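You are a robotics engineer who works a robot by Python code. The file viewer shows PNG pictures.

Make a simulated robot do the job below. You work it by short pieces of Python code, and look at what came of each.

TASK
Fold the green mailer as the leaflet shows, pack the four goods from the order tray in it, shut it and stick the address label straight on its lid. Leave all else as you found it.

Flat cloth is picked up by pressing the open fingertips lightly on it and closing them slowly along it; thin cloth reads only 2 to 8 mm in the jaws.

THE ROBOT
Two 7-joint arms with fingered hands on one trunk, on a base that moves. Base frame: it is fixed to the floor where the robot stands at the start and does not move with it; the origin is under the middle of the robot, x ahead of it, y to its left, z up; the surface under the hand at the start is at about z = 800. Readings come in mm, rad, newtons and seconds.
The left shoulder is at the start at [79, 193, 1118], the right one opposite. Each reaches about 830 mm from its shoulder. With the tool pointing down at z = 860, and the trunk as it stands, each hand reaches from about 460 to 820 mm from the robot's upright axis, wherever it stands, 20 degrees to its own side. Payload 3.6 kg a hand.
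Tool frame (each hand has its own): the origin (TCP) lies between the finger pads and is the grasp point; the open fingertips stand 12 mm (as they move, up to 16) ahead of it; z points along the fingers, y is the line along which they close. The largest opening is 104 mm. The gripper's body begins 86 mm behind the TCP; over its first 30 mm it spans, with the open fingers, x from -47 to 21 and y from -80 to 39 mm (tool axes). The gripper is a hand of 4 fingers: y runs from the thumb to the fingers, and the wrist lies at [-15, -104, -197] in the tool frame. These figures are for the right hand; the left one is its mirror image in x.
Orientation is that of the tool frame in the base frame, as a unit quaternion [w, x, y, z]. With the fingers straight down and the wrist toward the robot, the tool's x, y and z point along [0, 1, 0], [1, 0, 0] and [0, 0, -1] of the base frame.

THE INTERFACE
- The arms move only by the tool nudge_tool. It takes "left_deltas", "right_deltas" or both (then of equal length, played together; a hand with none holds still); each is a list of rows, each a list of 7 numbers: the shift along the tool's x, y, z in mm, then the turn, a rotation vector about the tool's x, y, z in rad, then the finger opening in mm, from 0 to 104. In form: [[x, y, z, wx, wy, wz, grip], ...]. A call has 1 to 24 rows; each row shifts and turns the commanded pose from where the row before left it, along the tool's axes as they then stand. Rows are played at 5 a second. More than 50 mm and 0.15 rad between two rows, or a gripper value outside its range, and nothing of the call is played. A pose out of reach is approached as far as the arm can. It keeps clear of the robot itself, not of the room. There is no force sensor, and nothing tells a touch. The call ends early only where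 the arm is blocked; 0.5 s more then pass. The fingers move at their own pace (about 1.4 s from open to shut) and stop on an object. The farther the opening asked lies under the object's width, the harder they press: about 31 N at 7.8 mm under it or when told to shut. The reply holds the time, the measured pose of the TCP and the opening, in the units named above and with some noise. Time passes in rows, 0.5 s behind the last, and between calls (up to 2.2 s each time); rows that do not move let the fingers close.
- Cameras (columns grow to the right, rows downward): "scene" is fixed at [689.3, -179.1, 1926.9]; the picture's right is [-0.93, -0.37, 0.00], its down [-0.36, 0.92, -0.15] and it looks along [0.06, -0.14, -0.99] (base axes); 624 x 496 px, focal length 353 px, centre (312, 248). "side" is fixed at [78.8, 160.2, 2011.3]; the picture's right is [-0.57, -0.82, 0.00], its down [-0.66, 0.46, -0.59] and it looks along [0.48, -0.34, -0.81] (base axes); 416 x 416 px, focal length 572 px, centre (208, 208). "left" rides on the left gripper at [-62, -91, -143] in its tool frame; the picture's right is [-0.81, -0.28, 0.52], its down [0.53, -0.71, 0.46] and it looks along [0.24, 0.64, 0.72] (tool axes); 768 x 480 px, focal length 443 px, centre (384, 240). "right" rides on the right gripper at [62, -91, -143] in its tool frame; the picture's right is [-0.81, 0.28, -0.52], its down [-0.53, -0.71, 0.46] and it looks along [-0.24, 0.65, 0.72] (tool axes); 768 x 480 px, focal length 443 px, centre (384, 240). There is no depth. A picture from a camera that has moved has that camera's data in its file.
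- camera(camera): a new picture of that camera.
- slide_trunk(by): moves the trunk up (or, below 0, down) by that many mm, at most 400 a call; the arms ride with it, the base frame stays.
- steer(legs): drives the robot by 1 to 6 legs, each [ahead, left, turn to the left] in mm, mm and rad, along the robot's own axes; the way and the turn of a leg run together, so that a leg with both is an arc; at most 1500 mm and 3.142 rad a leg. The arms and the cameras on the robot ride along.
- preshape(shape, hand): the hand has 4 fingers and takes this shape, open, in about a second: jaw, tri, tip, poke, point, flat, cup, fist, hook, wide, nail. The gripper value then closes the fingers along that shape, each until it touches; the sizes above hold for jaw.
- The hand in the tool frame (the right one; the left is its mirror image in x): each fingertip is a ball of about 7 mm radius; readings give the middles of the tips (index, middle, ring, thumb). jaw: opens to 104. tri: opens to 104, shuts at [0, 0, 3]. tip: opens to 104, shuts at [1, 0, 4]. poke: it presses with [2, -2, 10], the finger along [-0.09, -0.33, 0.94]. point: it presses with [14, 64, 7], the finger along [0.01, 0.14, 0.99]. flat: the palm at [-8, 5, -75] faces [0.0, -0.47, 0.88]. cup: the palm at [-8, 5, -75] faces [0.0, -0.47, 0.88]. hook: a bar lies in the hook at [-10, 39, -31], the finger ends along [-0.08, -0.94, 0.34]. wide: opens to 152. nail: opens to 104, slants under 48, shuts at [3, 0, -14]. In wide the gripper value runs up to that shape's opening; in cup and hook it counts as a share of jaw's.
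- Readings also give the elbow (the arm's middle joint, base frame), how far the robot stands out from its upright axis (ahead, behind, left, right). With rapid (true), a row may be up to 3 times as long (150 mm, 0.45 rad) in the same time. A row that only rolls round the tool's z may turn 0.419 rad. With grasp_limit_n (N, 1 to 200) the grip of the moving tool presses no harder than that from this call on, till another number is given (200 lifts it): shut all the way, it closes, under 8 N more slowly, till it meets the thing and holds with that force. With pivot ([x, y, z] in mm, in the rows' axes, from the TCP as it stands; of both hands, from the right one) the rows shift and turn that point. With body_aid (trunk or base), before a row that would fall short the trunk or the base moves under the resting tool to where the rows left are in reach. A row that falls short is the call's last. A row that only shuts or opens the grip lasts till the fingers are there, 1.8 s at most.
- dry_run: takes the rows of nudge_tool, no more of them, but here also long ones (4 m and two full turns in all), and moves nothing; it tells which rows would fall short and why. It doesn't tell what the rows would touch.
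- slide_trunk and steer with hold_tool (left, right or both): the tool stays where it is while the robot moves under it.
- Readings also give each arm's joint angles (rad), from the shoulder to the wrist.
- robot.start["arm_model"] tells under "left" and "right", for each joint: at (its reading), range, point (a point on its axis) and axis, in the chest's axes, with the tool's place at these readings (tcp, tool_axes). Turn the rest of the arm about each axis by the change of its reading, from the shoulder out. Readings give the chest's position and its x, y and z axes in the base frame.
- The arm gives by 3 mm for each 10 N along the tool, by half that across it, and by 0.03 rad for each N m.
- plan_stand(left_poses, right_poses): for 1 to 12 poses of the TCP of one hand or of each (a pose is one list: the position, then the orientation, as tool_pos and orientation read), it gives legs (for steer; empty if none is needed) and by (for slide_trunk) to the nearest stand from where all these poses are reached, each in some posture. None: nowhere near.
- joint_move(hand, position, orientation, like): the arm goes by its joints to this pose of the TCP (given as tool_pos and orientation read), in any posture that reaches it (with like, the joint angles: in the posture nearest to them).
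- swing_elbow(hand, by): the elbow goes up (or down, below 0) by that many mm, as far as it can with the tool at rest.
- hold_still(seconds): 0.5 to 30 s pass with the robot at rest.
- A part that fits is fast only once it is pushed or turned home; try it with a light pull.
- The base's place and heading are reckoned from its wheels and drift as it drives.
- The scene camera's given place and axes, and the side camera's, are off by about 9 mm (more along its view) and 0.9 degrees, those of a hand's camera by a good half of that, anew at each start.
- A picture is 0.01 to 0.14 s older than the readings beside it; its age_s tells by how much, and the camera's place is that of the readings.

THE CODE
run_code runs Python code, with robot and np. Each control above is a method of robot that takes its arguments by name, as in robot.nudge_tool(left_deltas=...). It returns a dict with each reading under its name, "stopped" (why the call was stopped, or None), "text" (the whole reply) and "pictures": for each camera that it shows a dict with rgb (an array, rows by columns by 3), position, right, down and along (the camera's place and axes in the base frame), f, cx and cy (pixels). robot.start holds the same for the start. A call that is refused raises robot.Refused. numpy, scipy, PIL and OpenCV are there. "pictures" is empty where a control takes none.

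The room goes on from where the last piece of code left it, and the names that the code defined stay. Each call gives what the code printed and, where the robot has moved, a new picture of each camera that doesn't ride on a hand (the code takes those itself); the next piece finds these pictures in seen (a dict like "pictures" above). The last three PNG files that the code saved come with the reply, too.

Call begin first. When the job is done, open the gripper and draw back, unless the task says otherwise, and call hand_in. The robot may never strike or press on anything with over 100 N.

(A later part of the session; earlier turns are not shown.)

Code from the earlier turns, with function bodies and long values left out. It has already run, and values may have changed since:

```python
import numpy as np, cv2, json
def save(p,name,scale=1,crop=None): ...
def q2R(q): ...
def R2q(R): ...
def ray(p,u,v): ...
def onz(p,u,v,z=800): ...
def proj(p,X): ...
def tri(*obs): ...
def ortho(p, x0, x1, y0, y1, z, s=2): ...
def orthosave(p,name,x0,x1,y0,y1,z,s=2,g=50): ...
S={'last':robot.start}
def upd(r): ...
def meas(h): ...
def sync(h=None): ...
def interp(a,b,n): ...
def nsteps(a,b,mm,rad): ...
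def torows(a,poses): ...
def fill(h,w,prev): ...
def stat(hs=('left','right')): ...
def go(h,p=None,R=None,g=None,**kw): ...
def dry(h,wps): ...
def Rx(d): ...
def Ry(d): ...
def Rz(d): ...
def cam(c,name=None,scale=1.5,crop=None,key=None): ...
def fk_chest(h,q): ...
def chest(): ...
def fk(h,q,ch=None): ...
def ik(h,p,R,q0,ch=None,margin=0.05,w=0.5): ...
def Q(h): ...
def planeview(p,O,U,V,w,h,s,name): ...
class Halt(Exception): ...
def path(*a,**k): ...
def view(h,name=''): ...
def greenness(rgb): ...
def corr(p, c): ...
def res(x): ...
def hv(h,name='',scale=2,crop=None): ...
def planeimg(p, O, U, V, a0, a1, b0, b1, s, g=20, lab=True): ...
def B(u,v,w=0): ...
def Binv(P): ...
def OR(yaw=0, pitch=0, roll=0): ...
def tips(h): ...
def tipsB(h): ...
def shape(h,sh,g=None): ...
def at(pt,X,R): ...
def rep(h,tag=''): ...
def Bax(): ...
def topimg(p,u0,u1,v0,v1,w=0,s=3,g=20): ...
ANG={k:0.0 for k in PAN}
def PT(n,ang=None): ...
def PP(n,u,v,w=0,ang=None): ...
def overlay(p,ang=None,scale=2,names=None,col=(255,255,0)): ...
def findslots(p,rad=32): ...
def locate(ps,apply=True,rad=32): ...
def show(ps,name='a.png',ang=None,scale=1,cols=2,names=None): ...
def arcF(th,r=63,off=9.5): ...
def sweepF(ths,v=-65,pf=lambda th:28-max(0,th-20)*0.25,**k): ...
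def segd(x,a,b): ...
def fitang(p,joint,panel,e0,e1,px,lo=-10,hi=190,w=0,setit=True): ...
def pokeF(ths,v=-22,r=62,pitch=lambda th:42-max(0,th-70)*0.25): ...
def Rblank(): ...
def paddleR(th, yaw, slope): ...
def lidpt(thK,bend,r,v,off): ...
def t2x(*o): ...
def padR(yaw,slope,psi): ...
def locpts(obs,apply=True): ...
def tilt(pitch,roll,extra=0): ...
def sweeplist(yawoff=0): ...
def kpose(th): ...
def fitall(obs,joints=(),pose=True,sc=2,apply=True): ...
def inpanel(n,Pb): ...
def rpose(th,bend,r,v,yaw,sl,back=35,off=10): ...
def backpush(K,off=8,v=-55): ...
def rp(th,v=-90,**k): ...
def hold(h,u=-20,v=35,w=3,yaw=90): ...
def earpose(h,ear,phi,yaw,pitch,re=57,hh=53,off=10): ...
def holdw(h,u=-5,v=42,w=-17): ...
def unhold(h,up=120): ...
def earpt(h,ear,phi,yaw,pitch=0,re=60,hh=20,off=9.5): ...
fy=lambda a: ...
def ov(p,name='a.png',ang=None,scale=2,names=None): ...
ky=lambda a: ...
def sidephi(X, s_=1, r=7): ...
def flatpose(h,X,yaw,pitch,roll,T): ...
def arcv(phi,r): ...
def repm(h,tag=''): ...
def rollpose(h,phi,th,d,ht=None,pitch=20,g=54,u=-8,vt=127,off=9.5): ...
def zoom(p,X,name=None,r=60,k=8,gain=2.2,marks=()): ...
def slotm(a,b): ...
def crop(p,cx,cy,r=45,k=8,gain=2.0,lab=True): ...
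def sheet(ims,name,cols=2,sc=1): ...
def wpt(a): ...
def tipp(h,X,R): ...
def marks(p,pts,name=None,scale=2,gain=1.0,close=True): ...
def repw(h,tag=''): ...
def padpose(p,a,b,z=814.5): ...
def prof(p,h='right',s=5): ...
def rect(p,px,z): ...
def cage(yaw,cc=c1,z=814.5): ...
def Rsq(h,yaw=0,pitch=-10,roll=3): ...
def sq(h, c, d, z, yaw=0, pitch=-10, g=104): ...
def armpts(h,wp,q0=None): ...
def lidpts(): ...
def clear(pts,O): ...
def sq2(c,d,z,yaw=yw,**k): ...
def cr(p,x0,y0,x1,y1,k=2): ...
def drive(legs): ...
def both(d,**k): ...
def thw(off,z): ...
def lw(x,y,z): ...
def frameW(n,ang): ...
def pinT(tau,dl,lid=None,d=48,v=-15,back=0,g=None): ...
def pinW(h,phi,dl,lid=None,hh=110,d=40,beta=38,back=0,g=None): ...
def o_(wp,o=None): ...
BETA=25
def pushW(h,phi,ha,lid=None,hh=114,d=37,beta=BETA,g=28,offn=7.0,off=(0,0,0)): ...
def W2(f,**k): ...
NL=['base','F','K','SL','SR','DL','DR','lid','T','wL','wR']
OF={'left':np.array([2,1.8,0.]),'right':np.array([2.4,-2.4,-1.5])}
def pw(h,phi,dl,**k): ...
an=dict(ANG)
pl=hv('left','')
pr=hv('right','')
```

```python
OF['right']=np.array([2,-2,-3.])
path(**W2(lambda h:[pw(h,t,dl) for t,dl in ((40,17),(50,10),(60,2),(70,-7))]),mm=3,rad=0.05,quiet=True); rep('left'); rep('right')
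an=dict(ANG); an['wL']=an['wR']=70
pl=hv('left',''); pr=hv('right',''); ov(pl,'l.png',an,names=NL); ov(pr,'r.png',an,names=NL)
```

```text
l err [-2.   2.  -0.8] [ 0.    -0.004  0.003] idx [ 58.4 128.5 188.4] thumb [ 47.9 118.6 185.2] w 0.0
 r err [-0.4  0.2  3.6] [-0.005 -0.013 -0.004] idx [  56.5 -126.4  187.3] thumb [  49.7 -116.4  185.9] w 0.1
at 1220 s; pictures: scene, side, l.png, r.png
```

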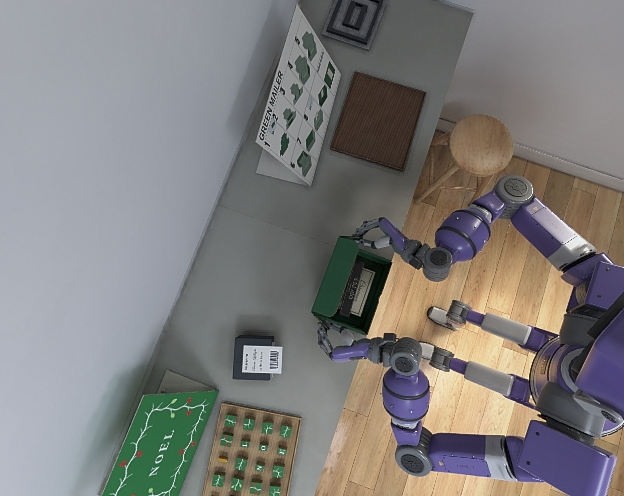

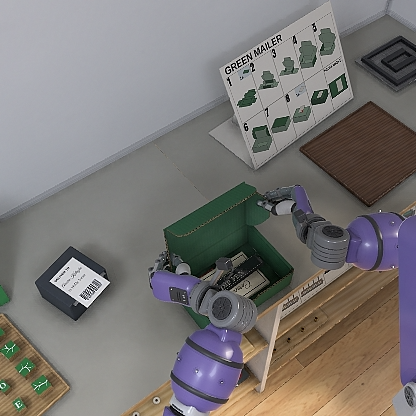

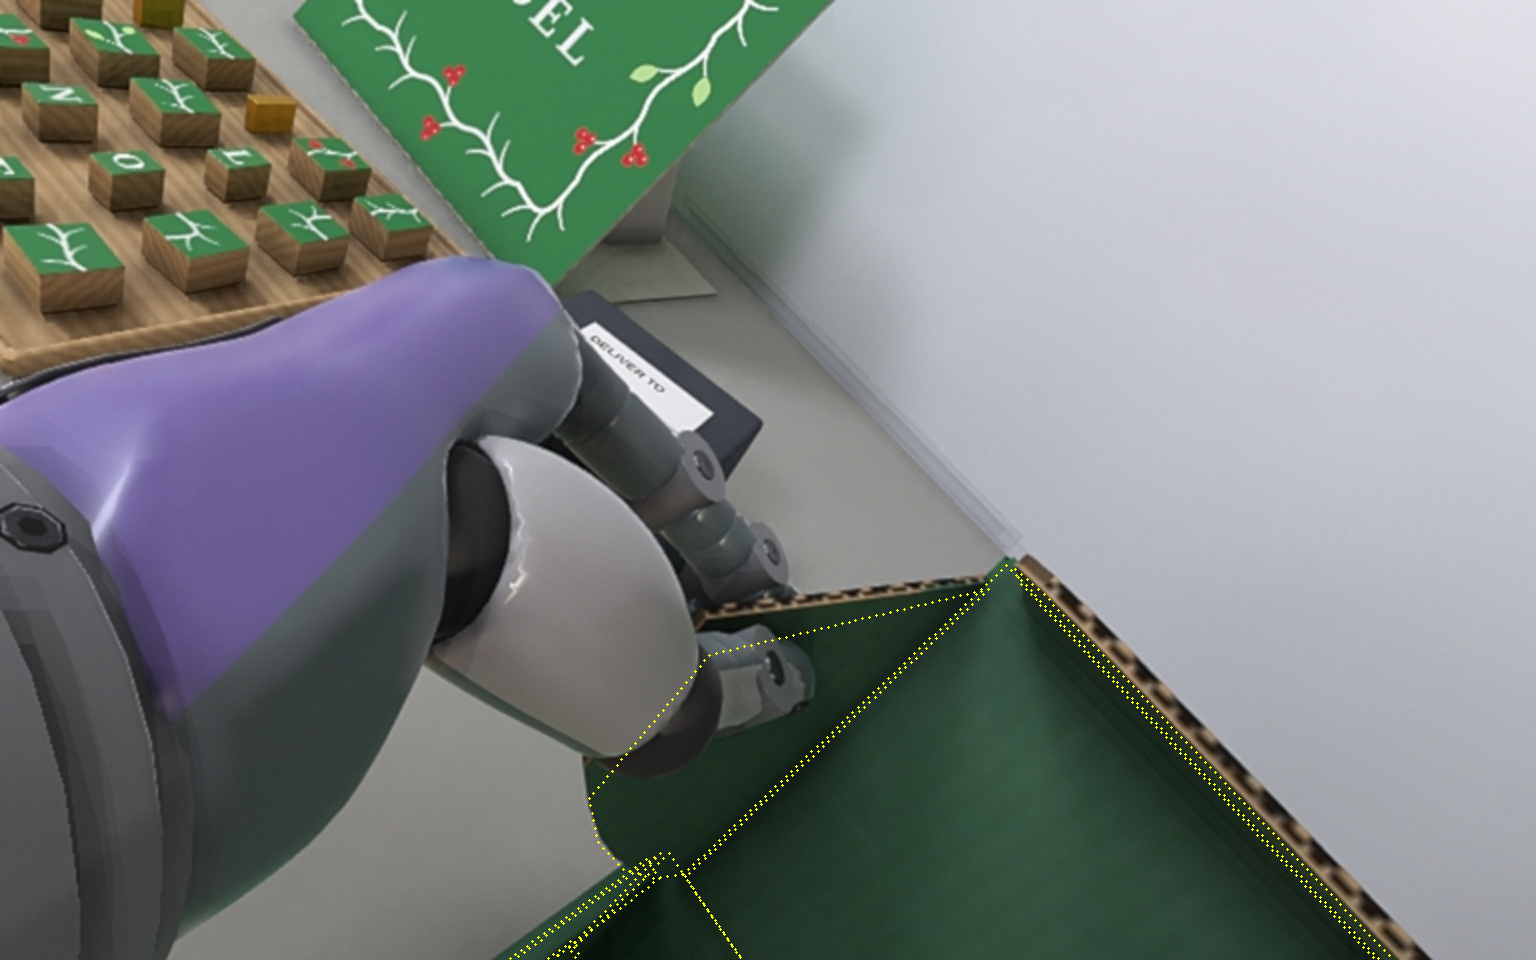

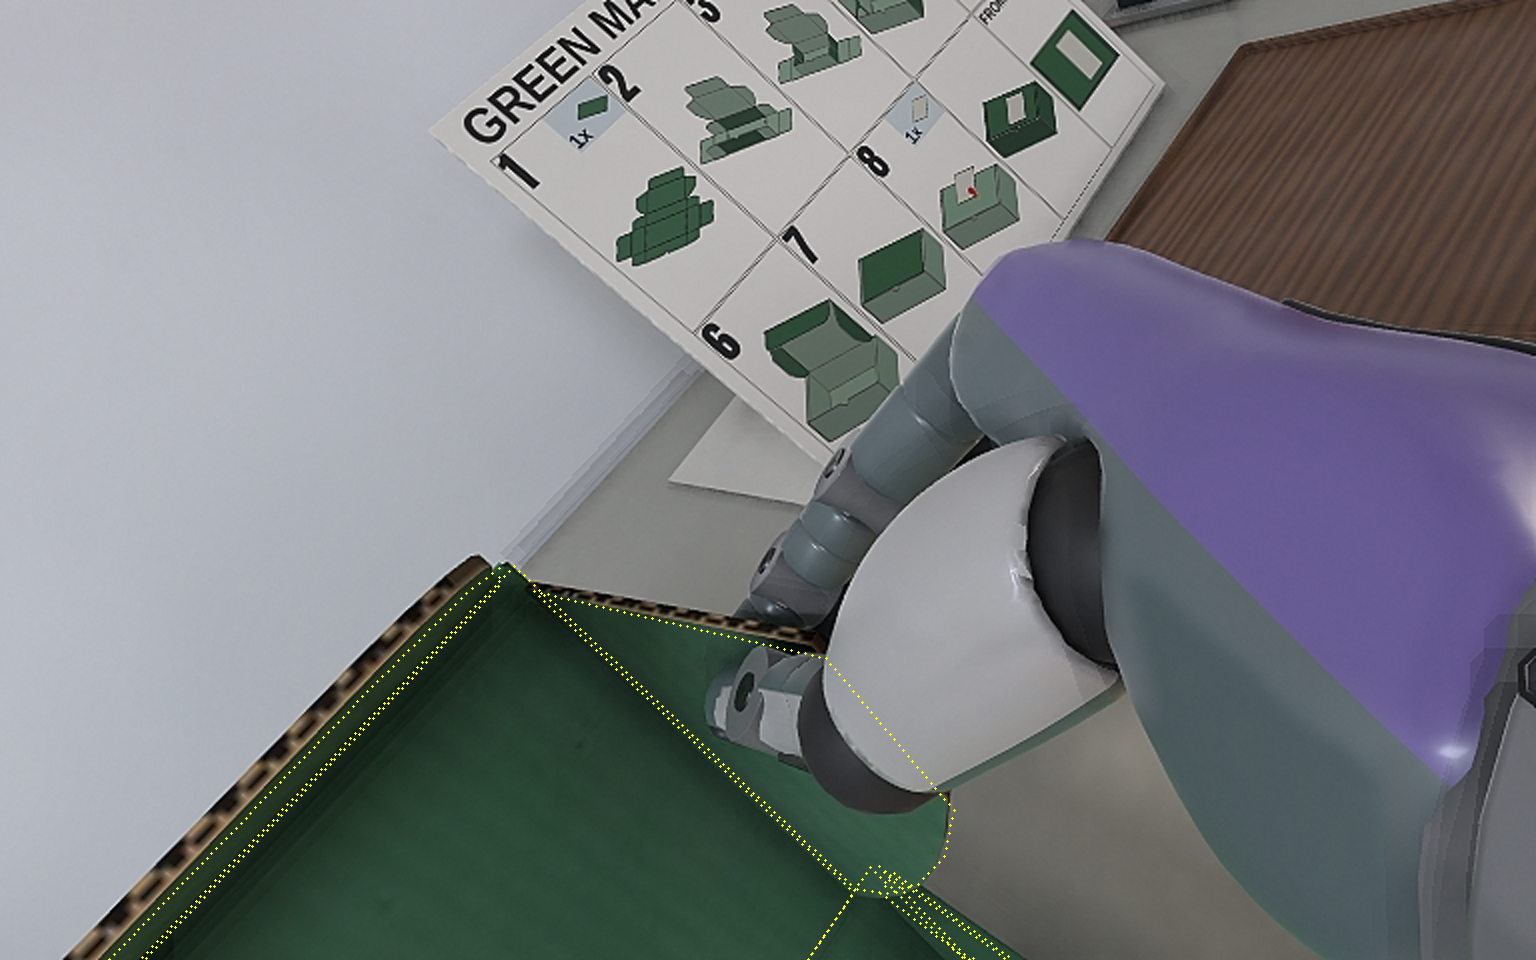

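```python
OF['left']=np.array([2,-1.,0.])
path(**W2(lambda h:[pw(h,t,dl) for t,dl in ((79,-12),(88,-18))]),mm=3,rad=0.05,quiet=True); rep('left'); rep('right')
for h in ('left','right'): print(S['last'][h+'_fingertips'],S['last'][h+'_joint angles'],Binv(fk(h,np.array(S['last'][h+'_joint angles']))[2][5]).round(0))
an=dict(ANG); an['wL']=an['wR']=88
pl=hv('left',''); pr=hv('right',''); ov(pl,'l.png',an,names=NL); ov(pr,'r.png',an,names=NL)
```

```text
l err [-2.6  2.4  0.3] [ 0.    -0.004  0.004] idx [ 54.9 115.6 189.2] thumb [ 45.8 103.4 186.4] w 0.0
 r err [-0.2 -2.   2.1] [-0.002 -0.009 -0.012] idx [  57.  -116.2  191. ] thumb [  47.6 -106.   186.4] w 0.1
[[-6.1, 4.3, 4.2], [9.9, 3.1, 3.5], [26.6, 0.8, -0.9], [-1.3, -10.1, 1.8]] [1.386, 0.449, -0.857, 1.976, -0.164, -1.735, 2.363] [-157.   79.  269.]
[[9.0, 2.3, 3.3], [-10.4, 1.1, 3.4], [-27.0, -0.6, -2.1], [2.1, -10.4, 0.8]] [1.71, 0.574, -1.262, 1.939, 0.096, -1.682, 2.684] [-156.  -78.  267.]
at 1222 s; pictures: scene, side, l.png, r.png
```

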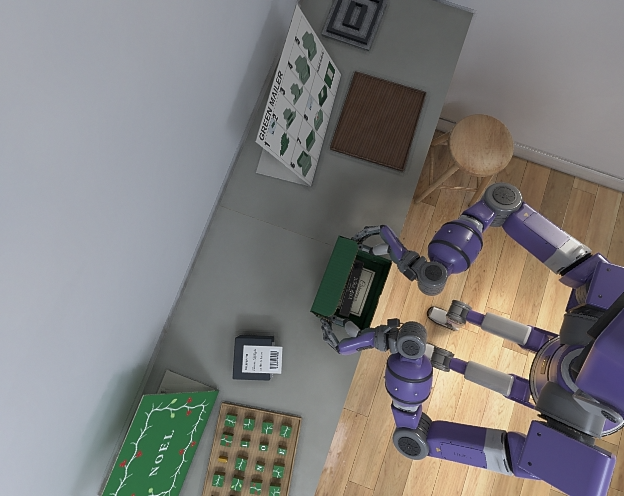

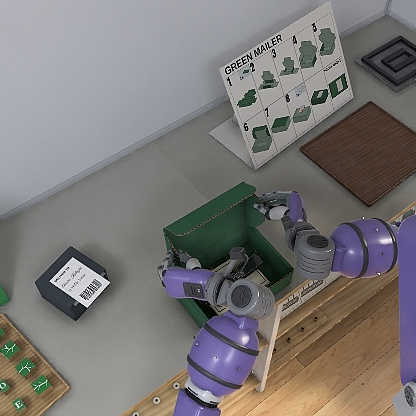

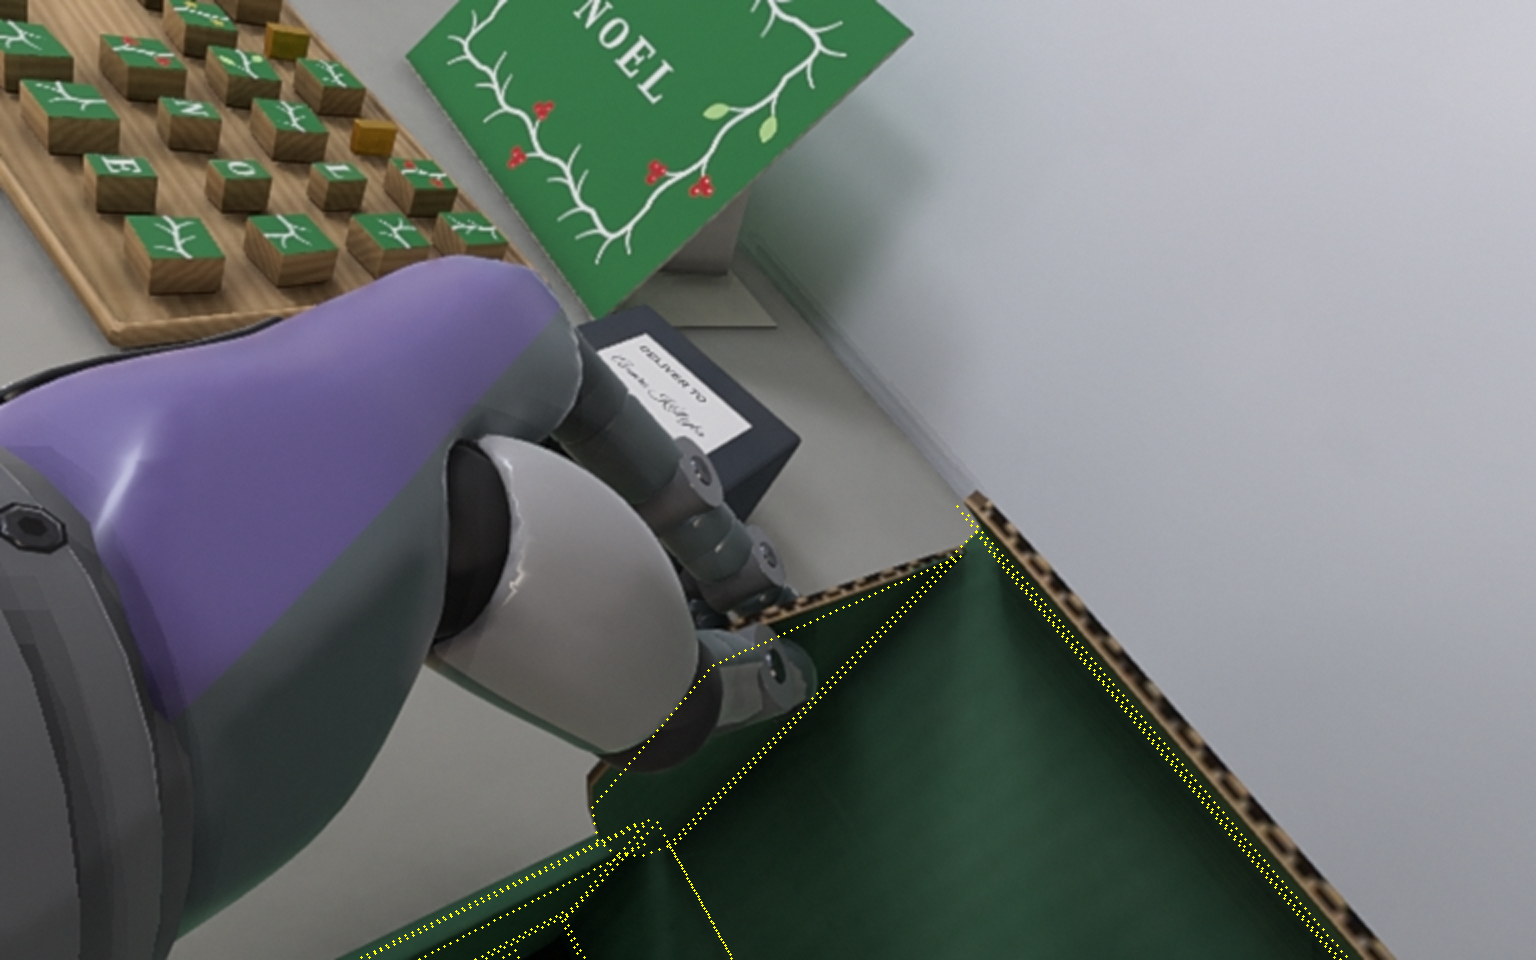

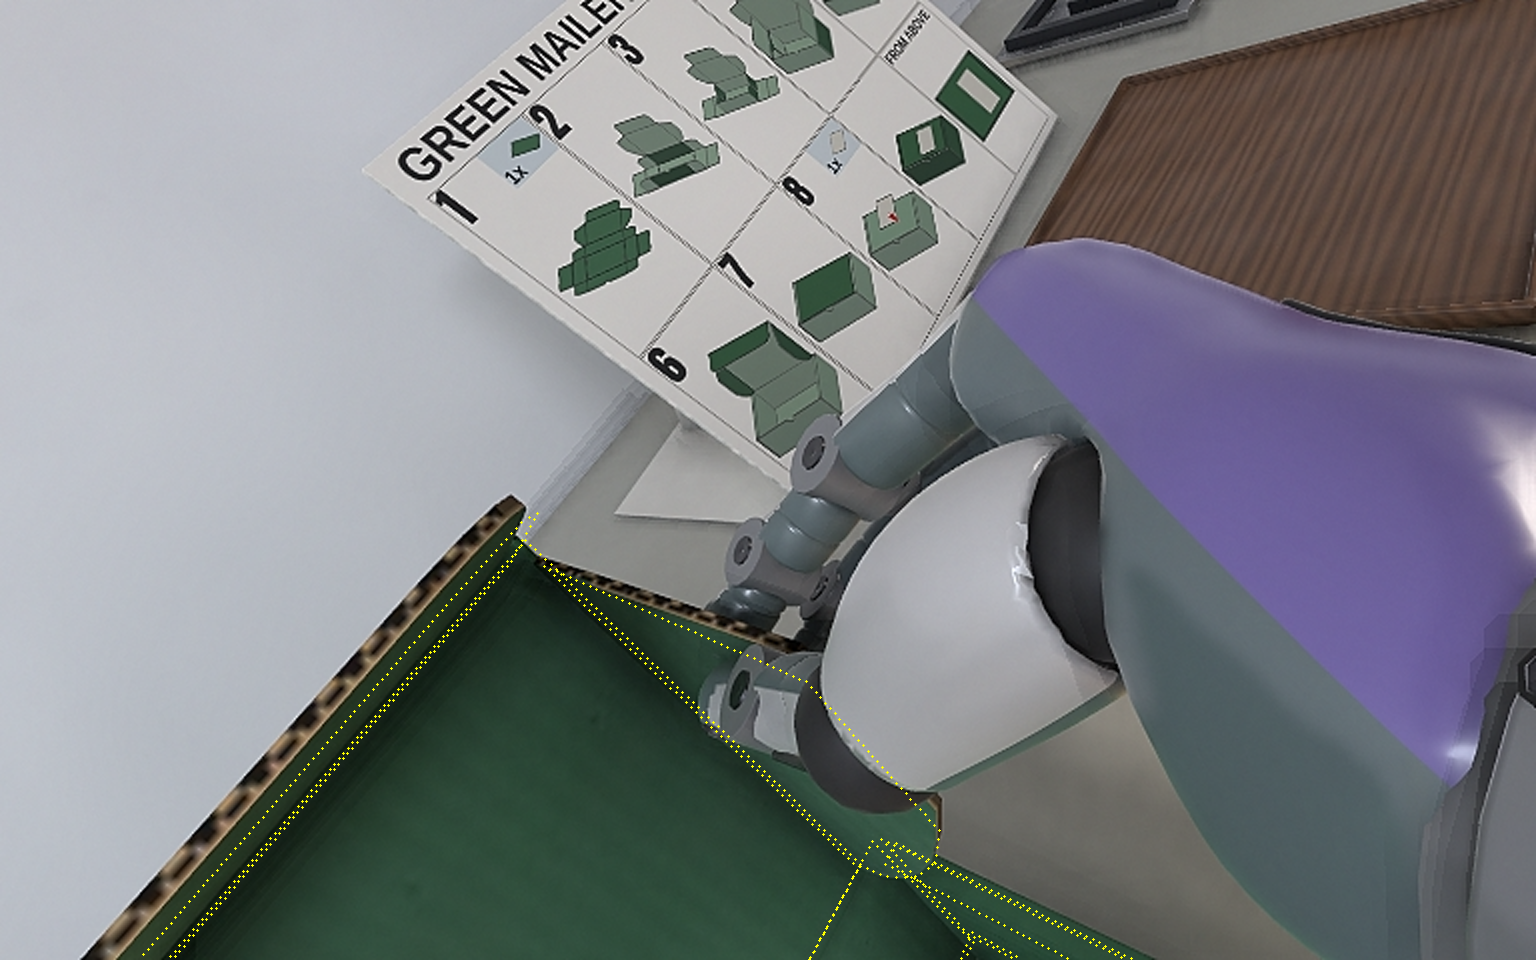

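```python
ANG['wL']=ANG['wR']=80
fitall([(pl,(590,775),'wL',(214,170.5,0)),(pl,(733,620),'wL',(269,170.5,0)),(pl,(965,550),'wL',(291,107.5,0)),(pr,(937,797),'wR',(214,-170.5,0)),(pr,(812,648),'wR',(269,-170.5,0)),(pr,(540,562),'wR',(291,-107.5,0))],joints=('lid','wL','wR'),apply=False)
sheet([crop(pl,320,420,60,7,2.5),crop(pr,450,425,60,7,2.5),crop(pl,370,310,60,7,2.5),crop(pr,390,320,60,7,2.5)],'a.png')
```

```text
pose [ 563.1 -235.1] 1.02 {'lid': np.float64(-1.7), 'wL': np.float64(83.4), 'wR': np.float64(81.7)} res [ 3. -1. -5.  3.  3.  1.  4.  2. -3. -2. -2.  2.]
at 1222 s; pictures: a.png
```

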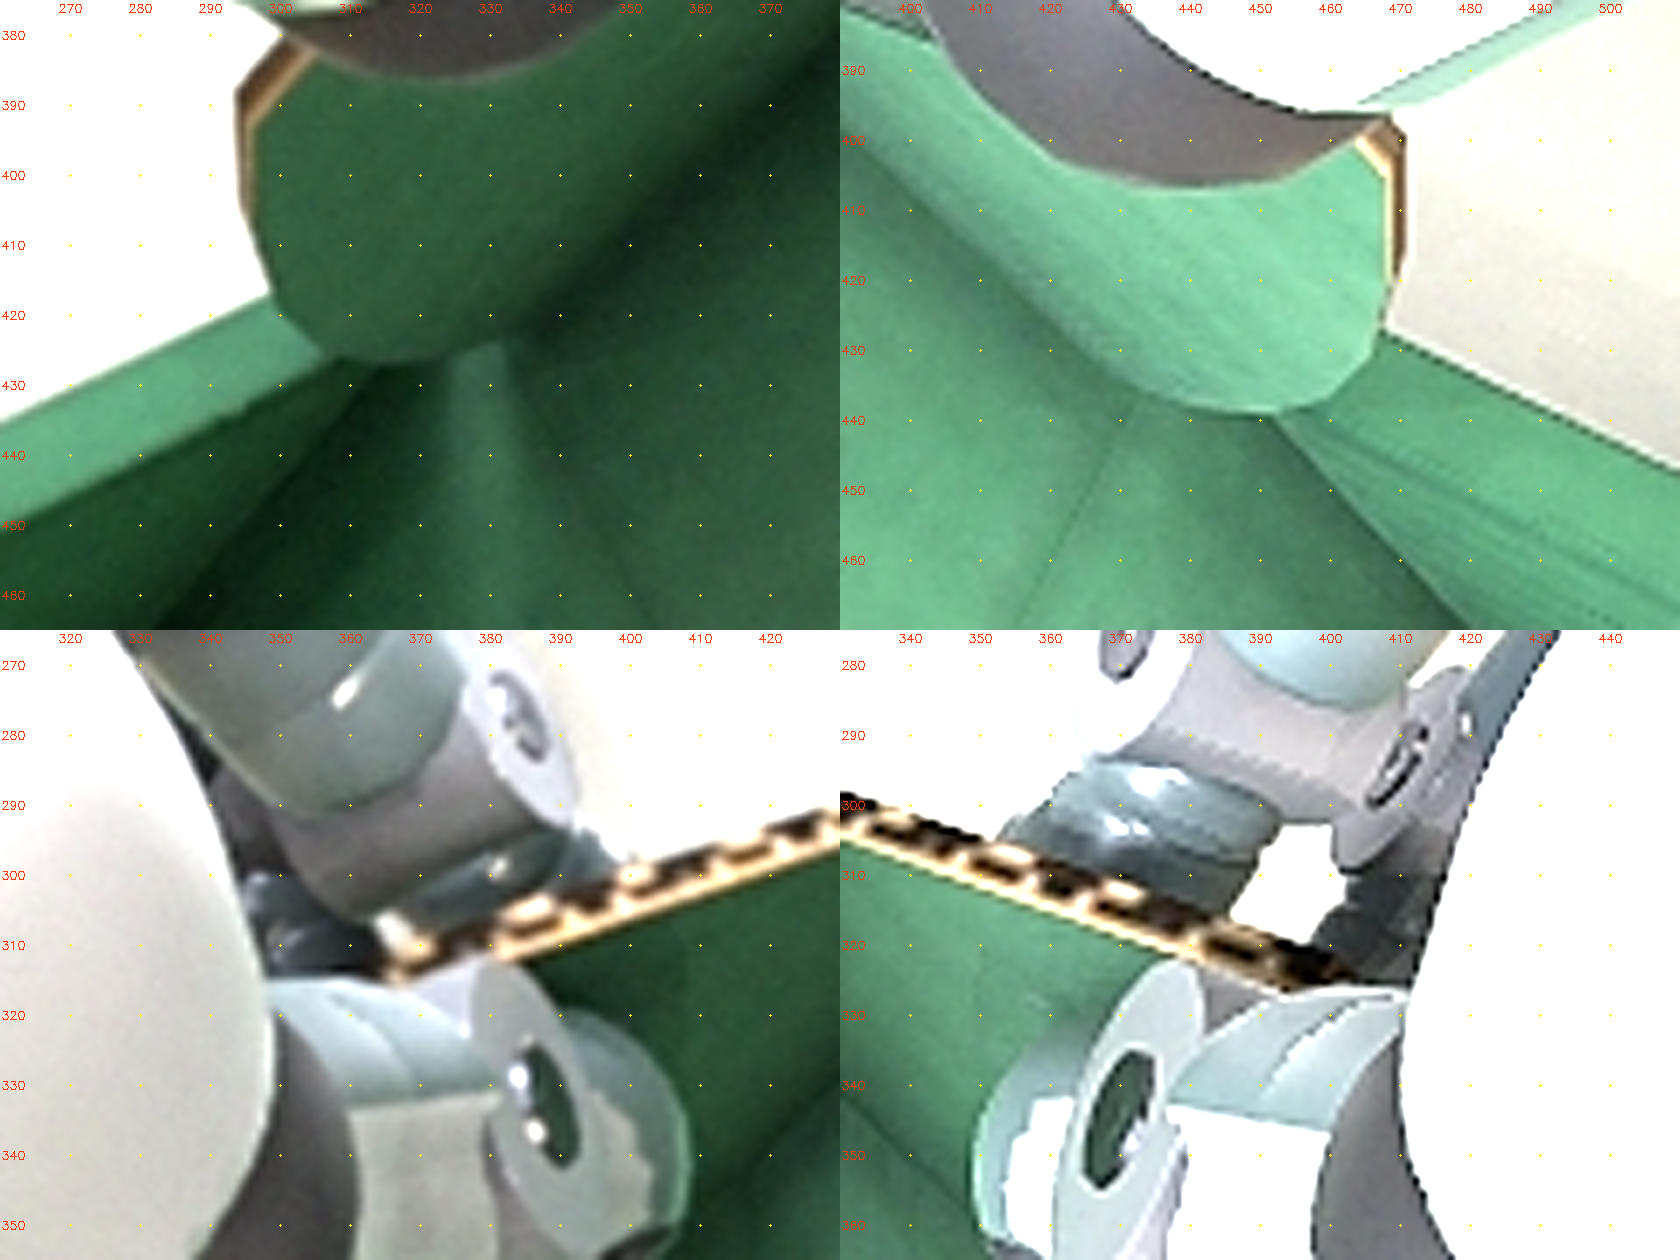

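```python
path(**W2(lambda h:[pw(h,t,dl) for t,dl in ((94,-23),(99,-27))]),mm=2,rad=0.04,quiet=True); rep('left'); rep('right')
for h in ('left','right'): print(S['last'][h+'_fingertips'],S['last'][h+'_joint angles'],Binv(fk(h,np.array(S['last'][h+'_joint angles']))[2][5]).round(0))
an=dict(ANG); an['wL']=an['wR']=92; an['lid']=0
pl=hv('left',''); pr=hv('right',''); ov(pl,'l.png',an,names=NL); ov(pr,'r.png',an,names=NL)
def pB(h,l,phi=99,dl=-27): return pw(h,phi,dl,lid=l,beta=BETA+max(0,l)*0.42)
for h in ('left','right'): dry(h,[pB(h,l) for l in (10,20,30,40,46)])
```

```text
l err [-0.7  5.5  0.4] [ 0.004 -0.003  0.01 ] idx [ 57.6 112.  189.4] thumb [ 49.4  99.7 186.5] w 0.0
 r err [-0.9 -4.   3.2] [-0.004 -0.005 -0.012] idx [  55.5 -112.   189.6] thumb [  48.6 -100.8  185.5] w 0.1
[[-6.3, 5.2, 4.2], [10.3, 3.5, 2.8], [27.7, -0.7, -1.2], [-1.6, -9.0, 2.0]] [1.401, 0.405, -0.874, 1.943, -0.206, -1.78, 2.37] [-154.   64.  269.]
[[6.2, 3.2, 3.1], [-9.4, 2.1, 2.9], [-26.1, -0.9, -0.6], [0.8, -9.5, 2.3]] [1.714, 0.529, -1.264, 1.911, 0.079, -1.737, 2.691] [-154.  -64.  268.]
every row is in reach
left fingertips at the last pose, as now bent (base frame): [[545.0, -132.0, 938.0], [543.0, -129.0, 922.0], [538.0, -128.0, 904.0], [540.0, -144.0, 931.0]]
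every row is in reach
right fingertips at the last pose, as now bent (base frame): [[550.0, -343.0, 935.0], [550.0, -346.0, 919.0], [545.0, -348.0, 902.0], [546.0, -332.0, 928.0]]
at 1224 s; pictures: scene, side, l.png, r.png
```

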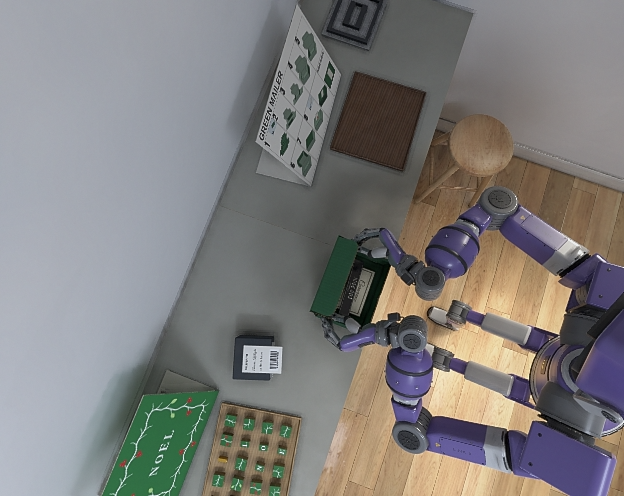

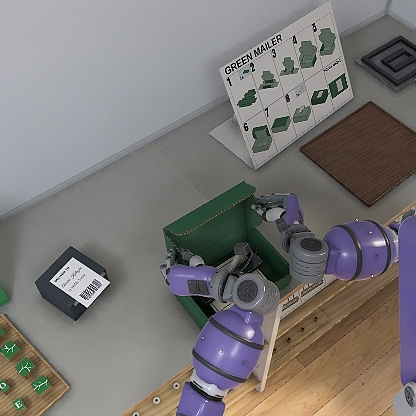

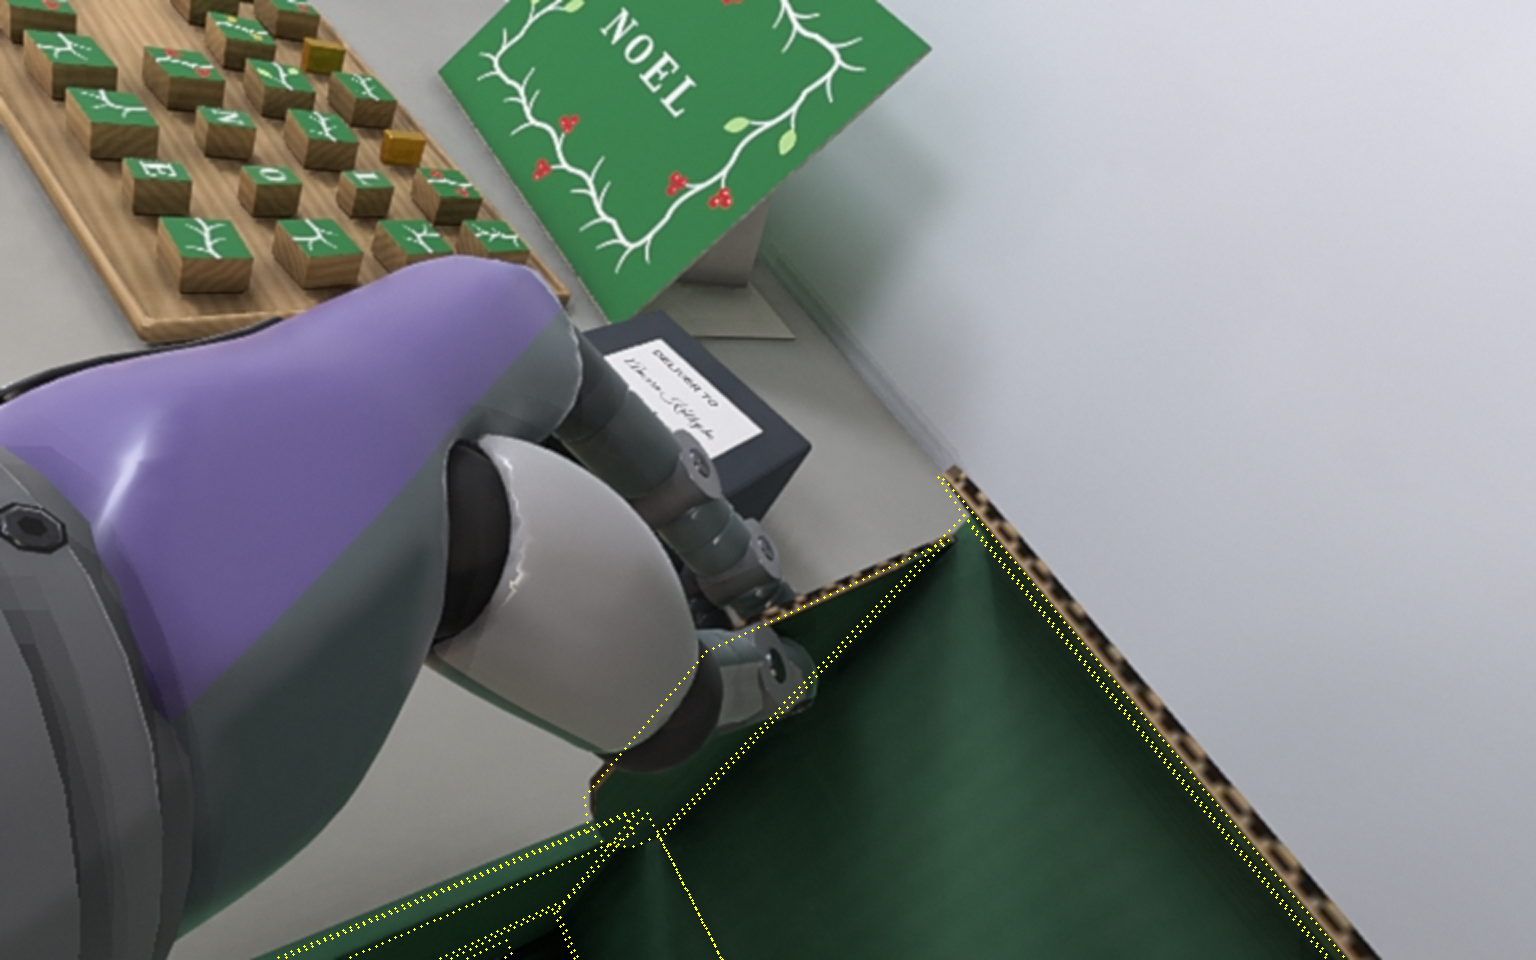

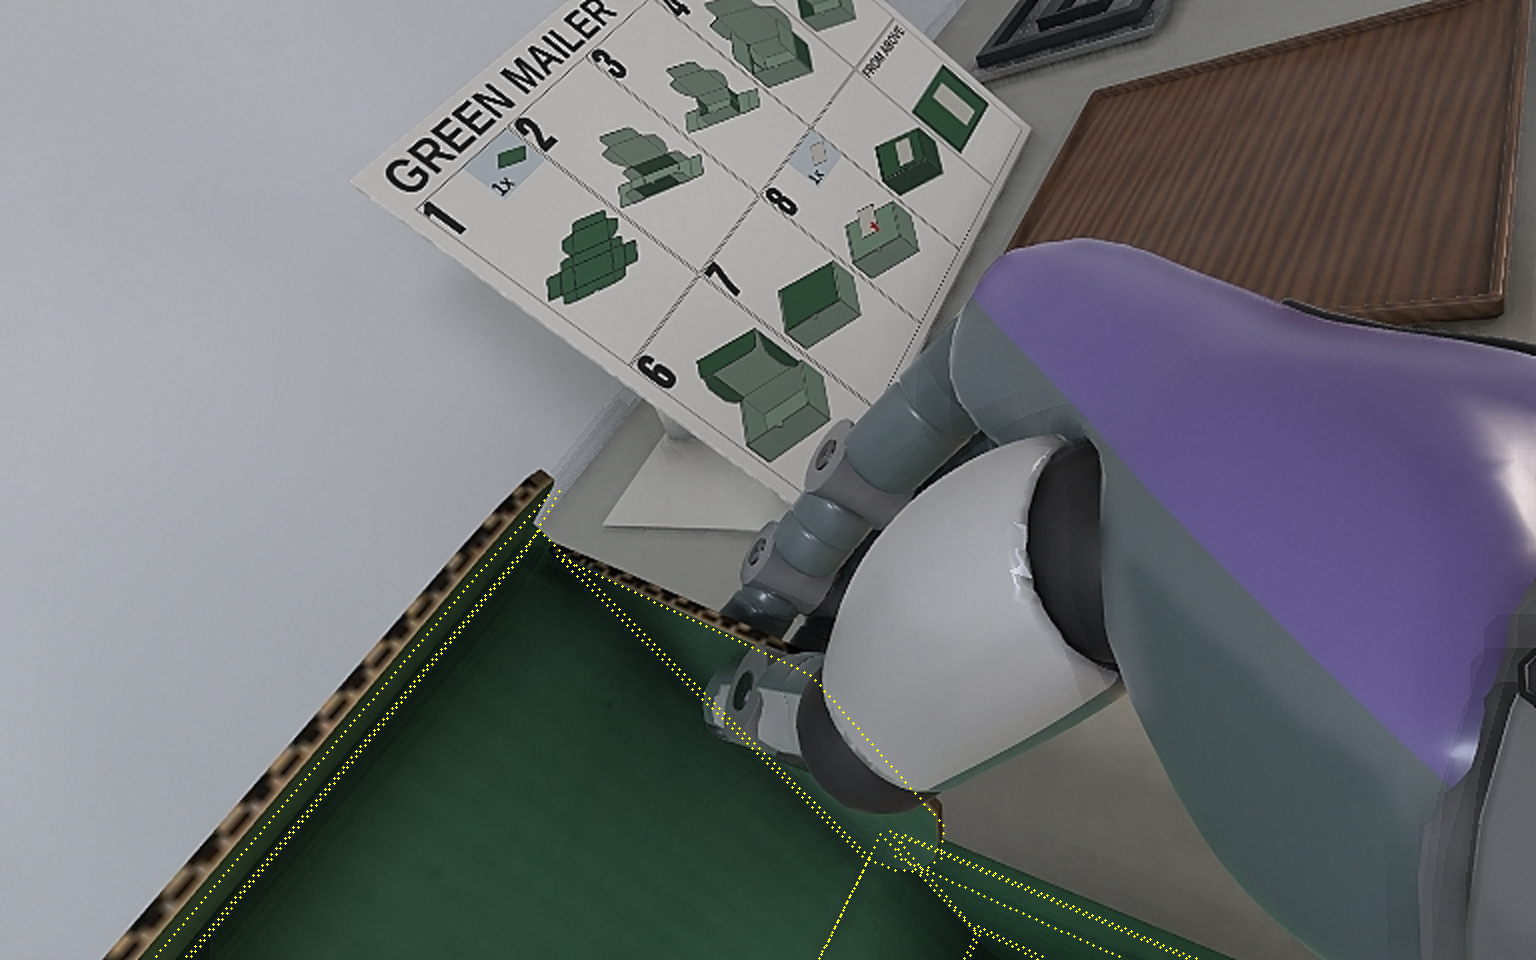

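```python
def pB(h,l,phi=102,dl=-30): return pw(h,phi,dl,lid=l,beta=BETA+max(0,l)*0.42)
path(**W2(lambda h:[pB(h,l) for l in (1,6,12,17,22)]),mm=4,rad=0.04,quiet=True,tol=10); rep('left'); rep('right')
an=dict(ANG); an['wL']=an['wR']=92; an['lid']=22
pl=hv('left',''); pr=hv('right',''); ov(pl,'l.png',an,names=NL); ov(pr,'r.png',an,names=NL)
```

```text
l err [-2.7  3.3  2.1] [-0.001 -0.011  0.019] idx [ 16.8 108.5 172.4] thumb [  8.5  95.8 167.8] w 0.0
 r err [-1.1 -3.1  4.8] [-0.003 -0.011 -0.018] idx [  16.  -110.4  172.9] thumb [ 10.2 -97.6 168. ] w 0.2
at 1227 s; pictures: scene, side, l.png, r.png
```

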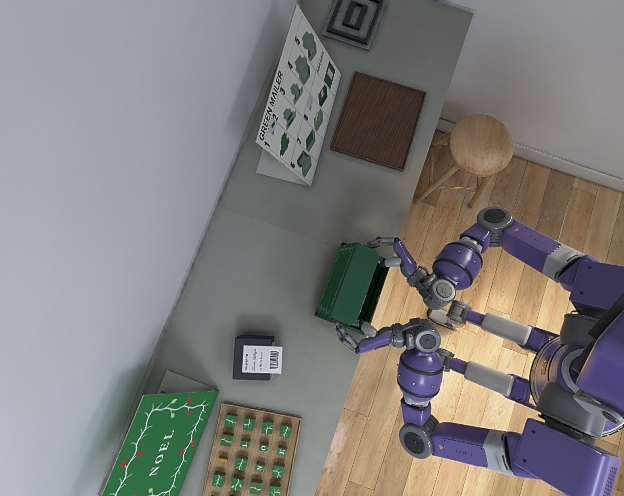

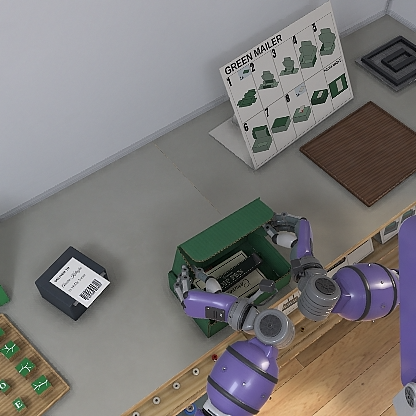

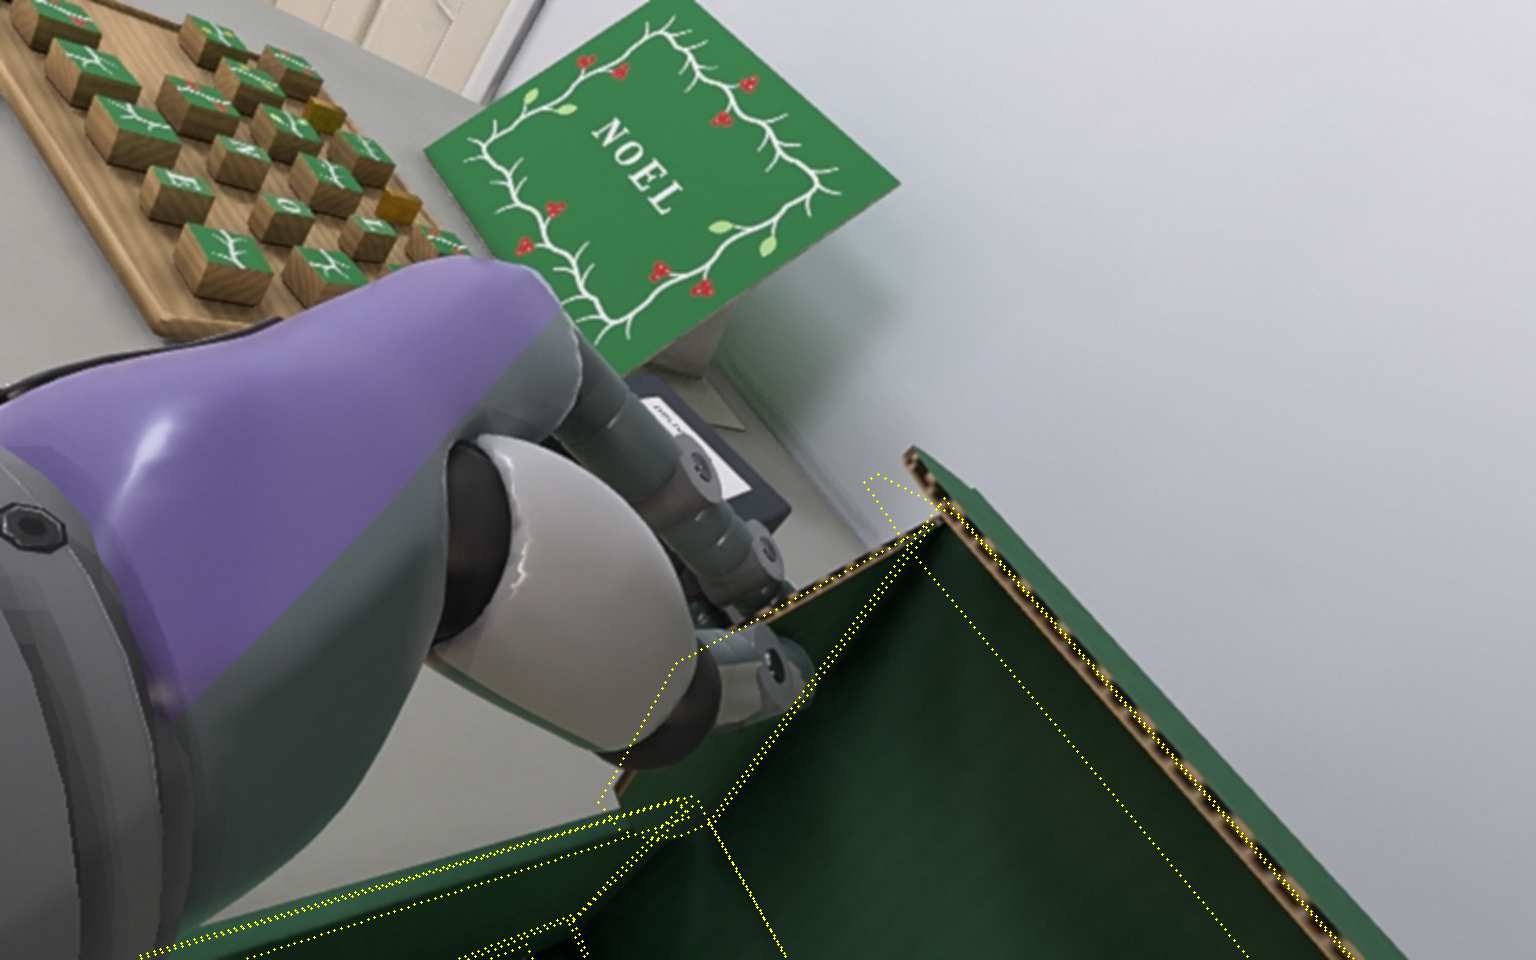

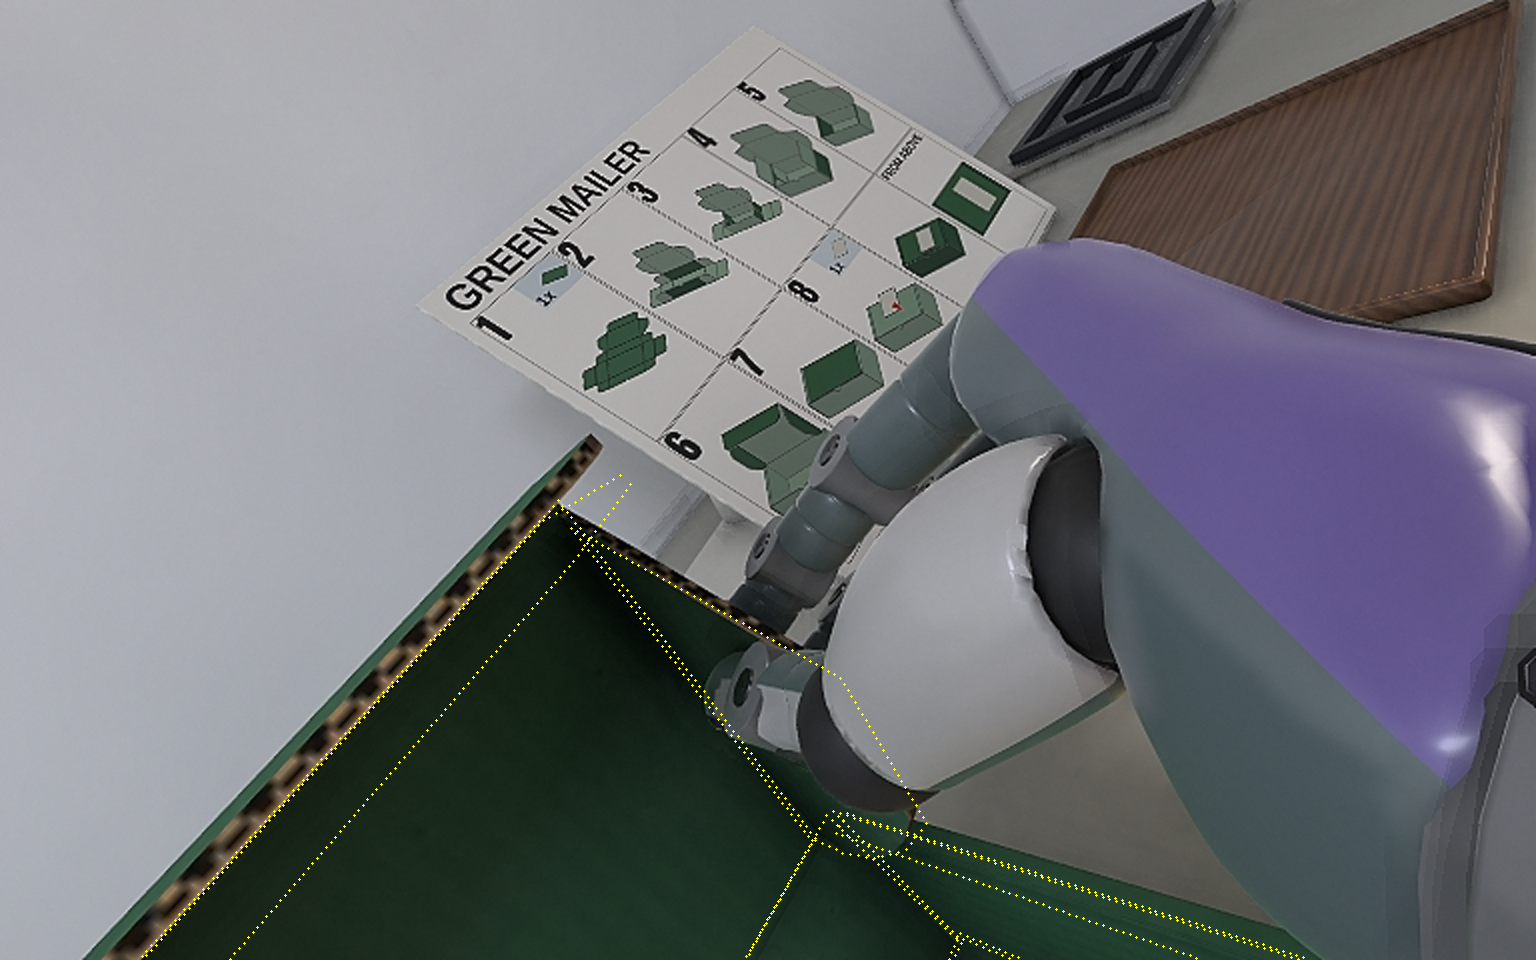

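```python
sheet([crop(pl,325,425,60,7,3.5),crop(pr,440,425,60,7,3.5)],'a.png')
def pB(h,l,phi=102): return pw(h,phi,-30-max(0,l-15)*0.17,lid=l,beta=BETA+max(0,l)*0.42)
for l in (22,30,38,46):
    o=[]
    for h in ('left','right'):
        q,pts,e=armpts(h,pB(h,l)); o.append(Binv(pts[5]).round(0))
    print(l,o,q.round(2))
```

```text
22 [array([-205.,   59.,  201.]), array([-205.,  -62.,  198.])] [ 1.32  0.5  -1.09  2.04 -0.45 -1.65  2.58]
30 [array([-220.,   62.,  171.]), array([-220.,  -65.,  168.])] [ 1.28  0.53 -1.16  2.05 -0.58 -1.62  2.65]
38 [array([-232.,   64.,  139.]), array([-232.,  -67.,  136.])] [ 1.24  0.56 -1.22  2.03 -0.72 -1.59  2.74]
46 [array([-240.,   65.,  105.]), array([-240.,  -68.,  102.])] [ 1.22  0.57 -1.29  1.98 -0.86 -1.58  2.83]
at 1227 s; pictures: a.png
```

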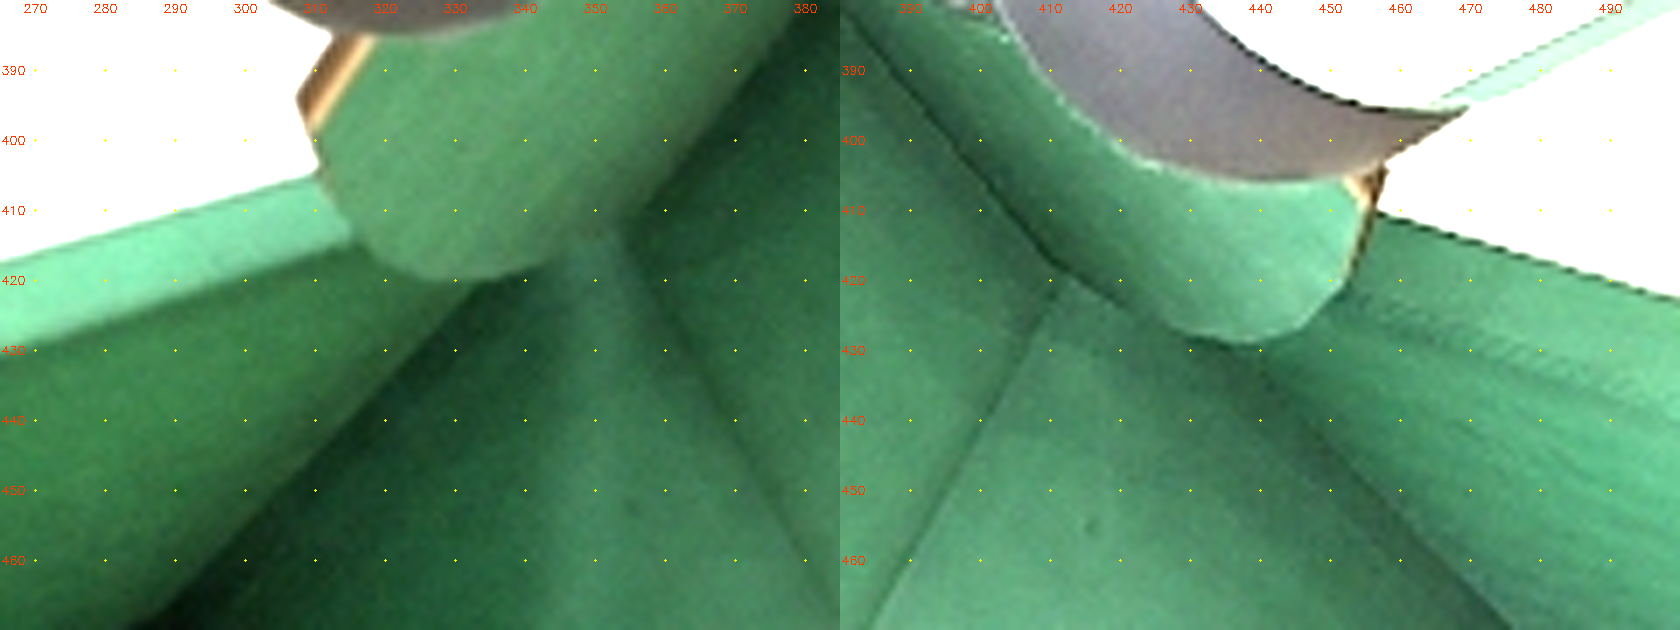

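```python
path(**W2(lambda h:[pB(h,l) for l in (27,32,37)]),mm=4,rad=0.04,quiet=True,tol=11); rep('left'); rep('right')
an['lid']=35
pl=hv('left',''); pr=hv('right',''); ov(pl,'l.png',an,names=NL); ov(pr,'r.png',an,names=NL)
sheet([crop(pl,335,420,70,6,3.5),crop(pr,430,420,70,6,3.5)],'a.png')
```

```text
l err [-2.6  3.3  3.4] [-0.01  -0.006  0.019] idx [ -5.4 108.  153.5] thumb [-13.4  95.9 147. ] w 0.0
 r err [-1.1 -5.   2.7] [ 0.002 -0.004 -0.025] idx [  -4.4 -111.9  152.8] thumb [ -12.  -100.   144.3] w 1.0
at 1229 s; pictures: scene, side, l.png, r.png, a.png
```

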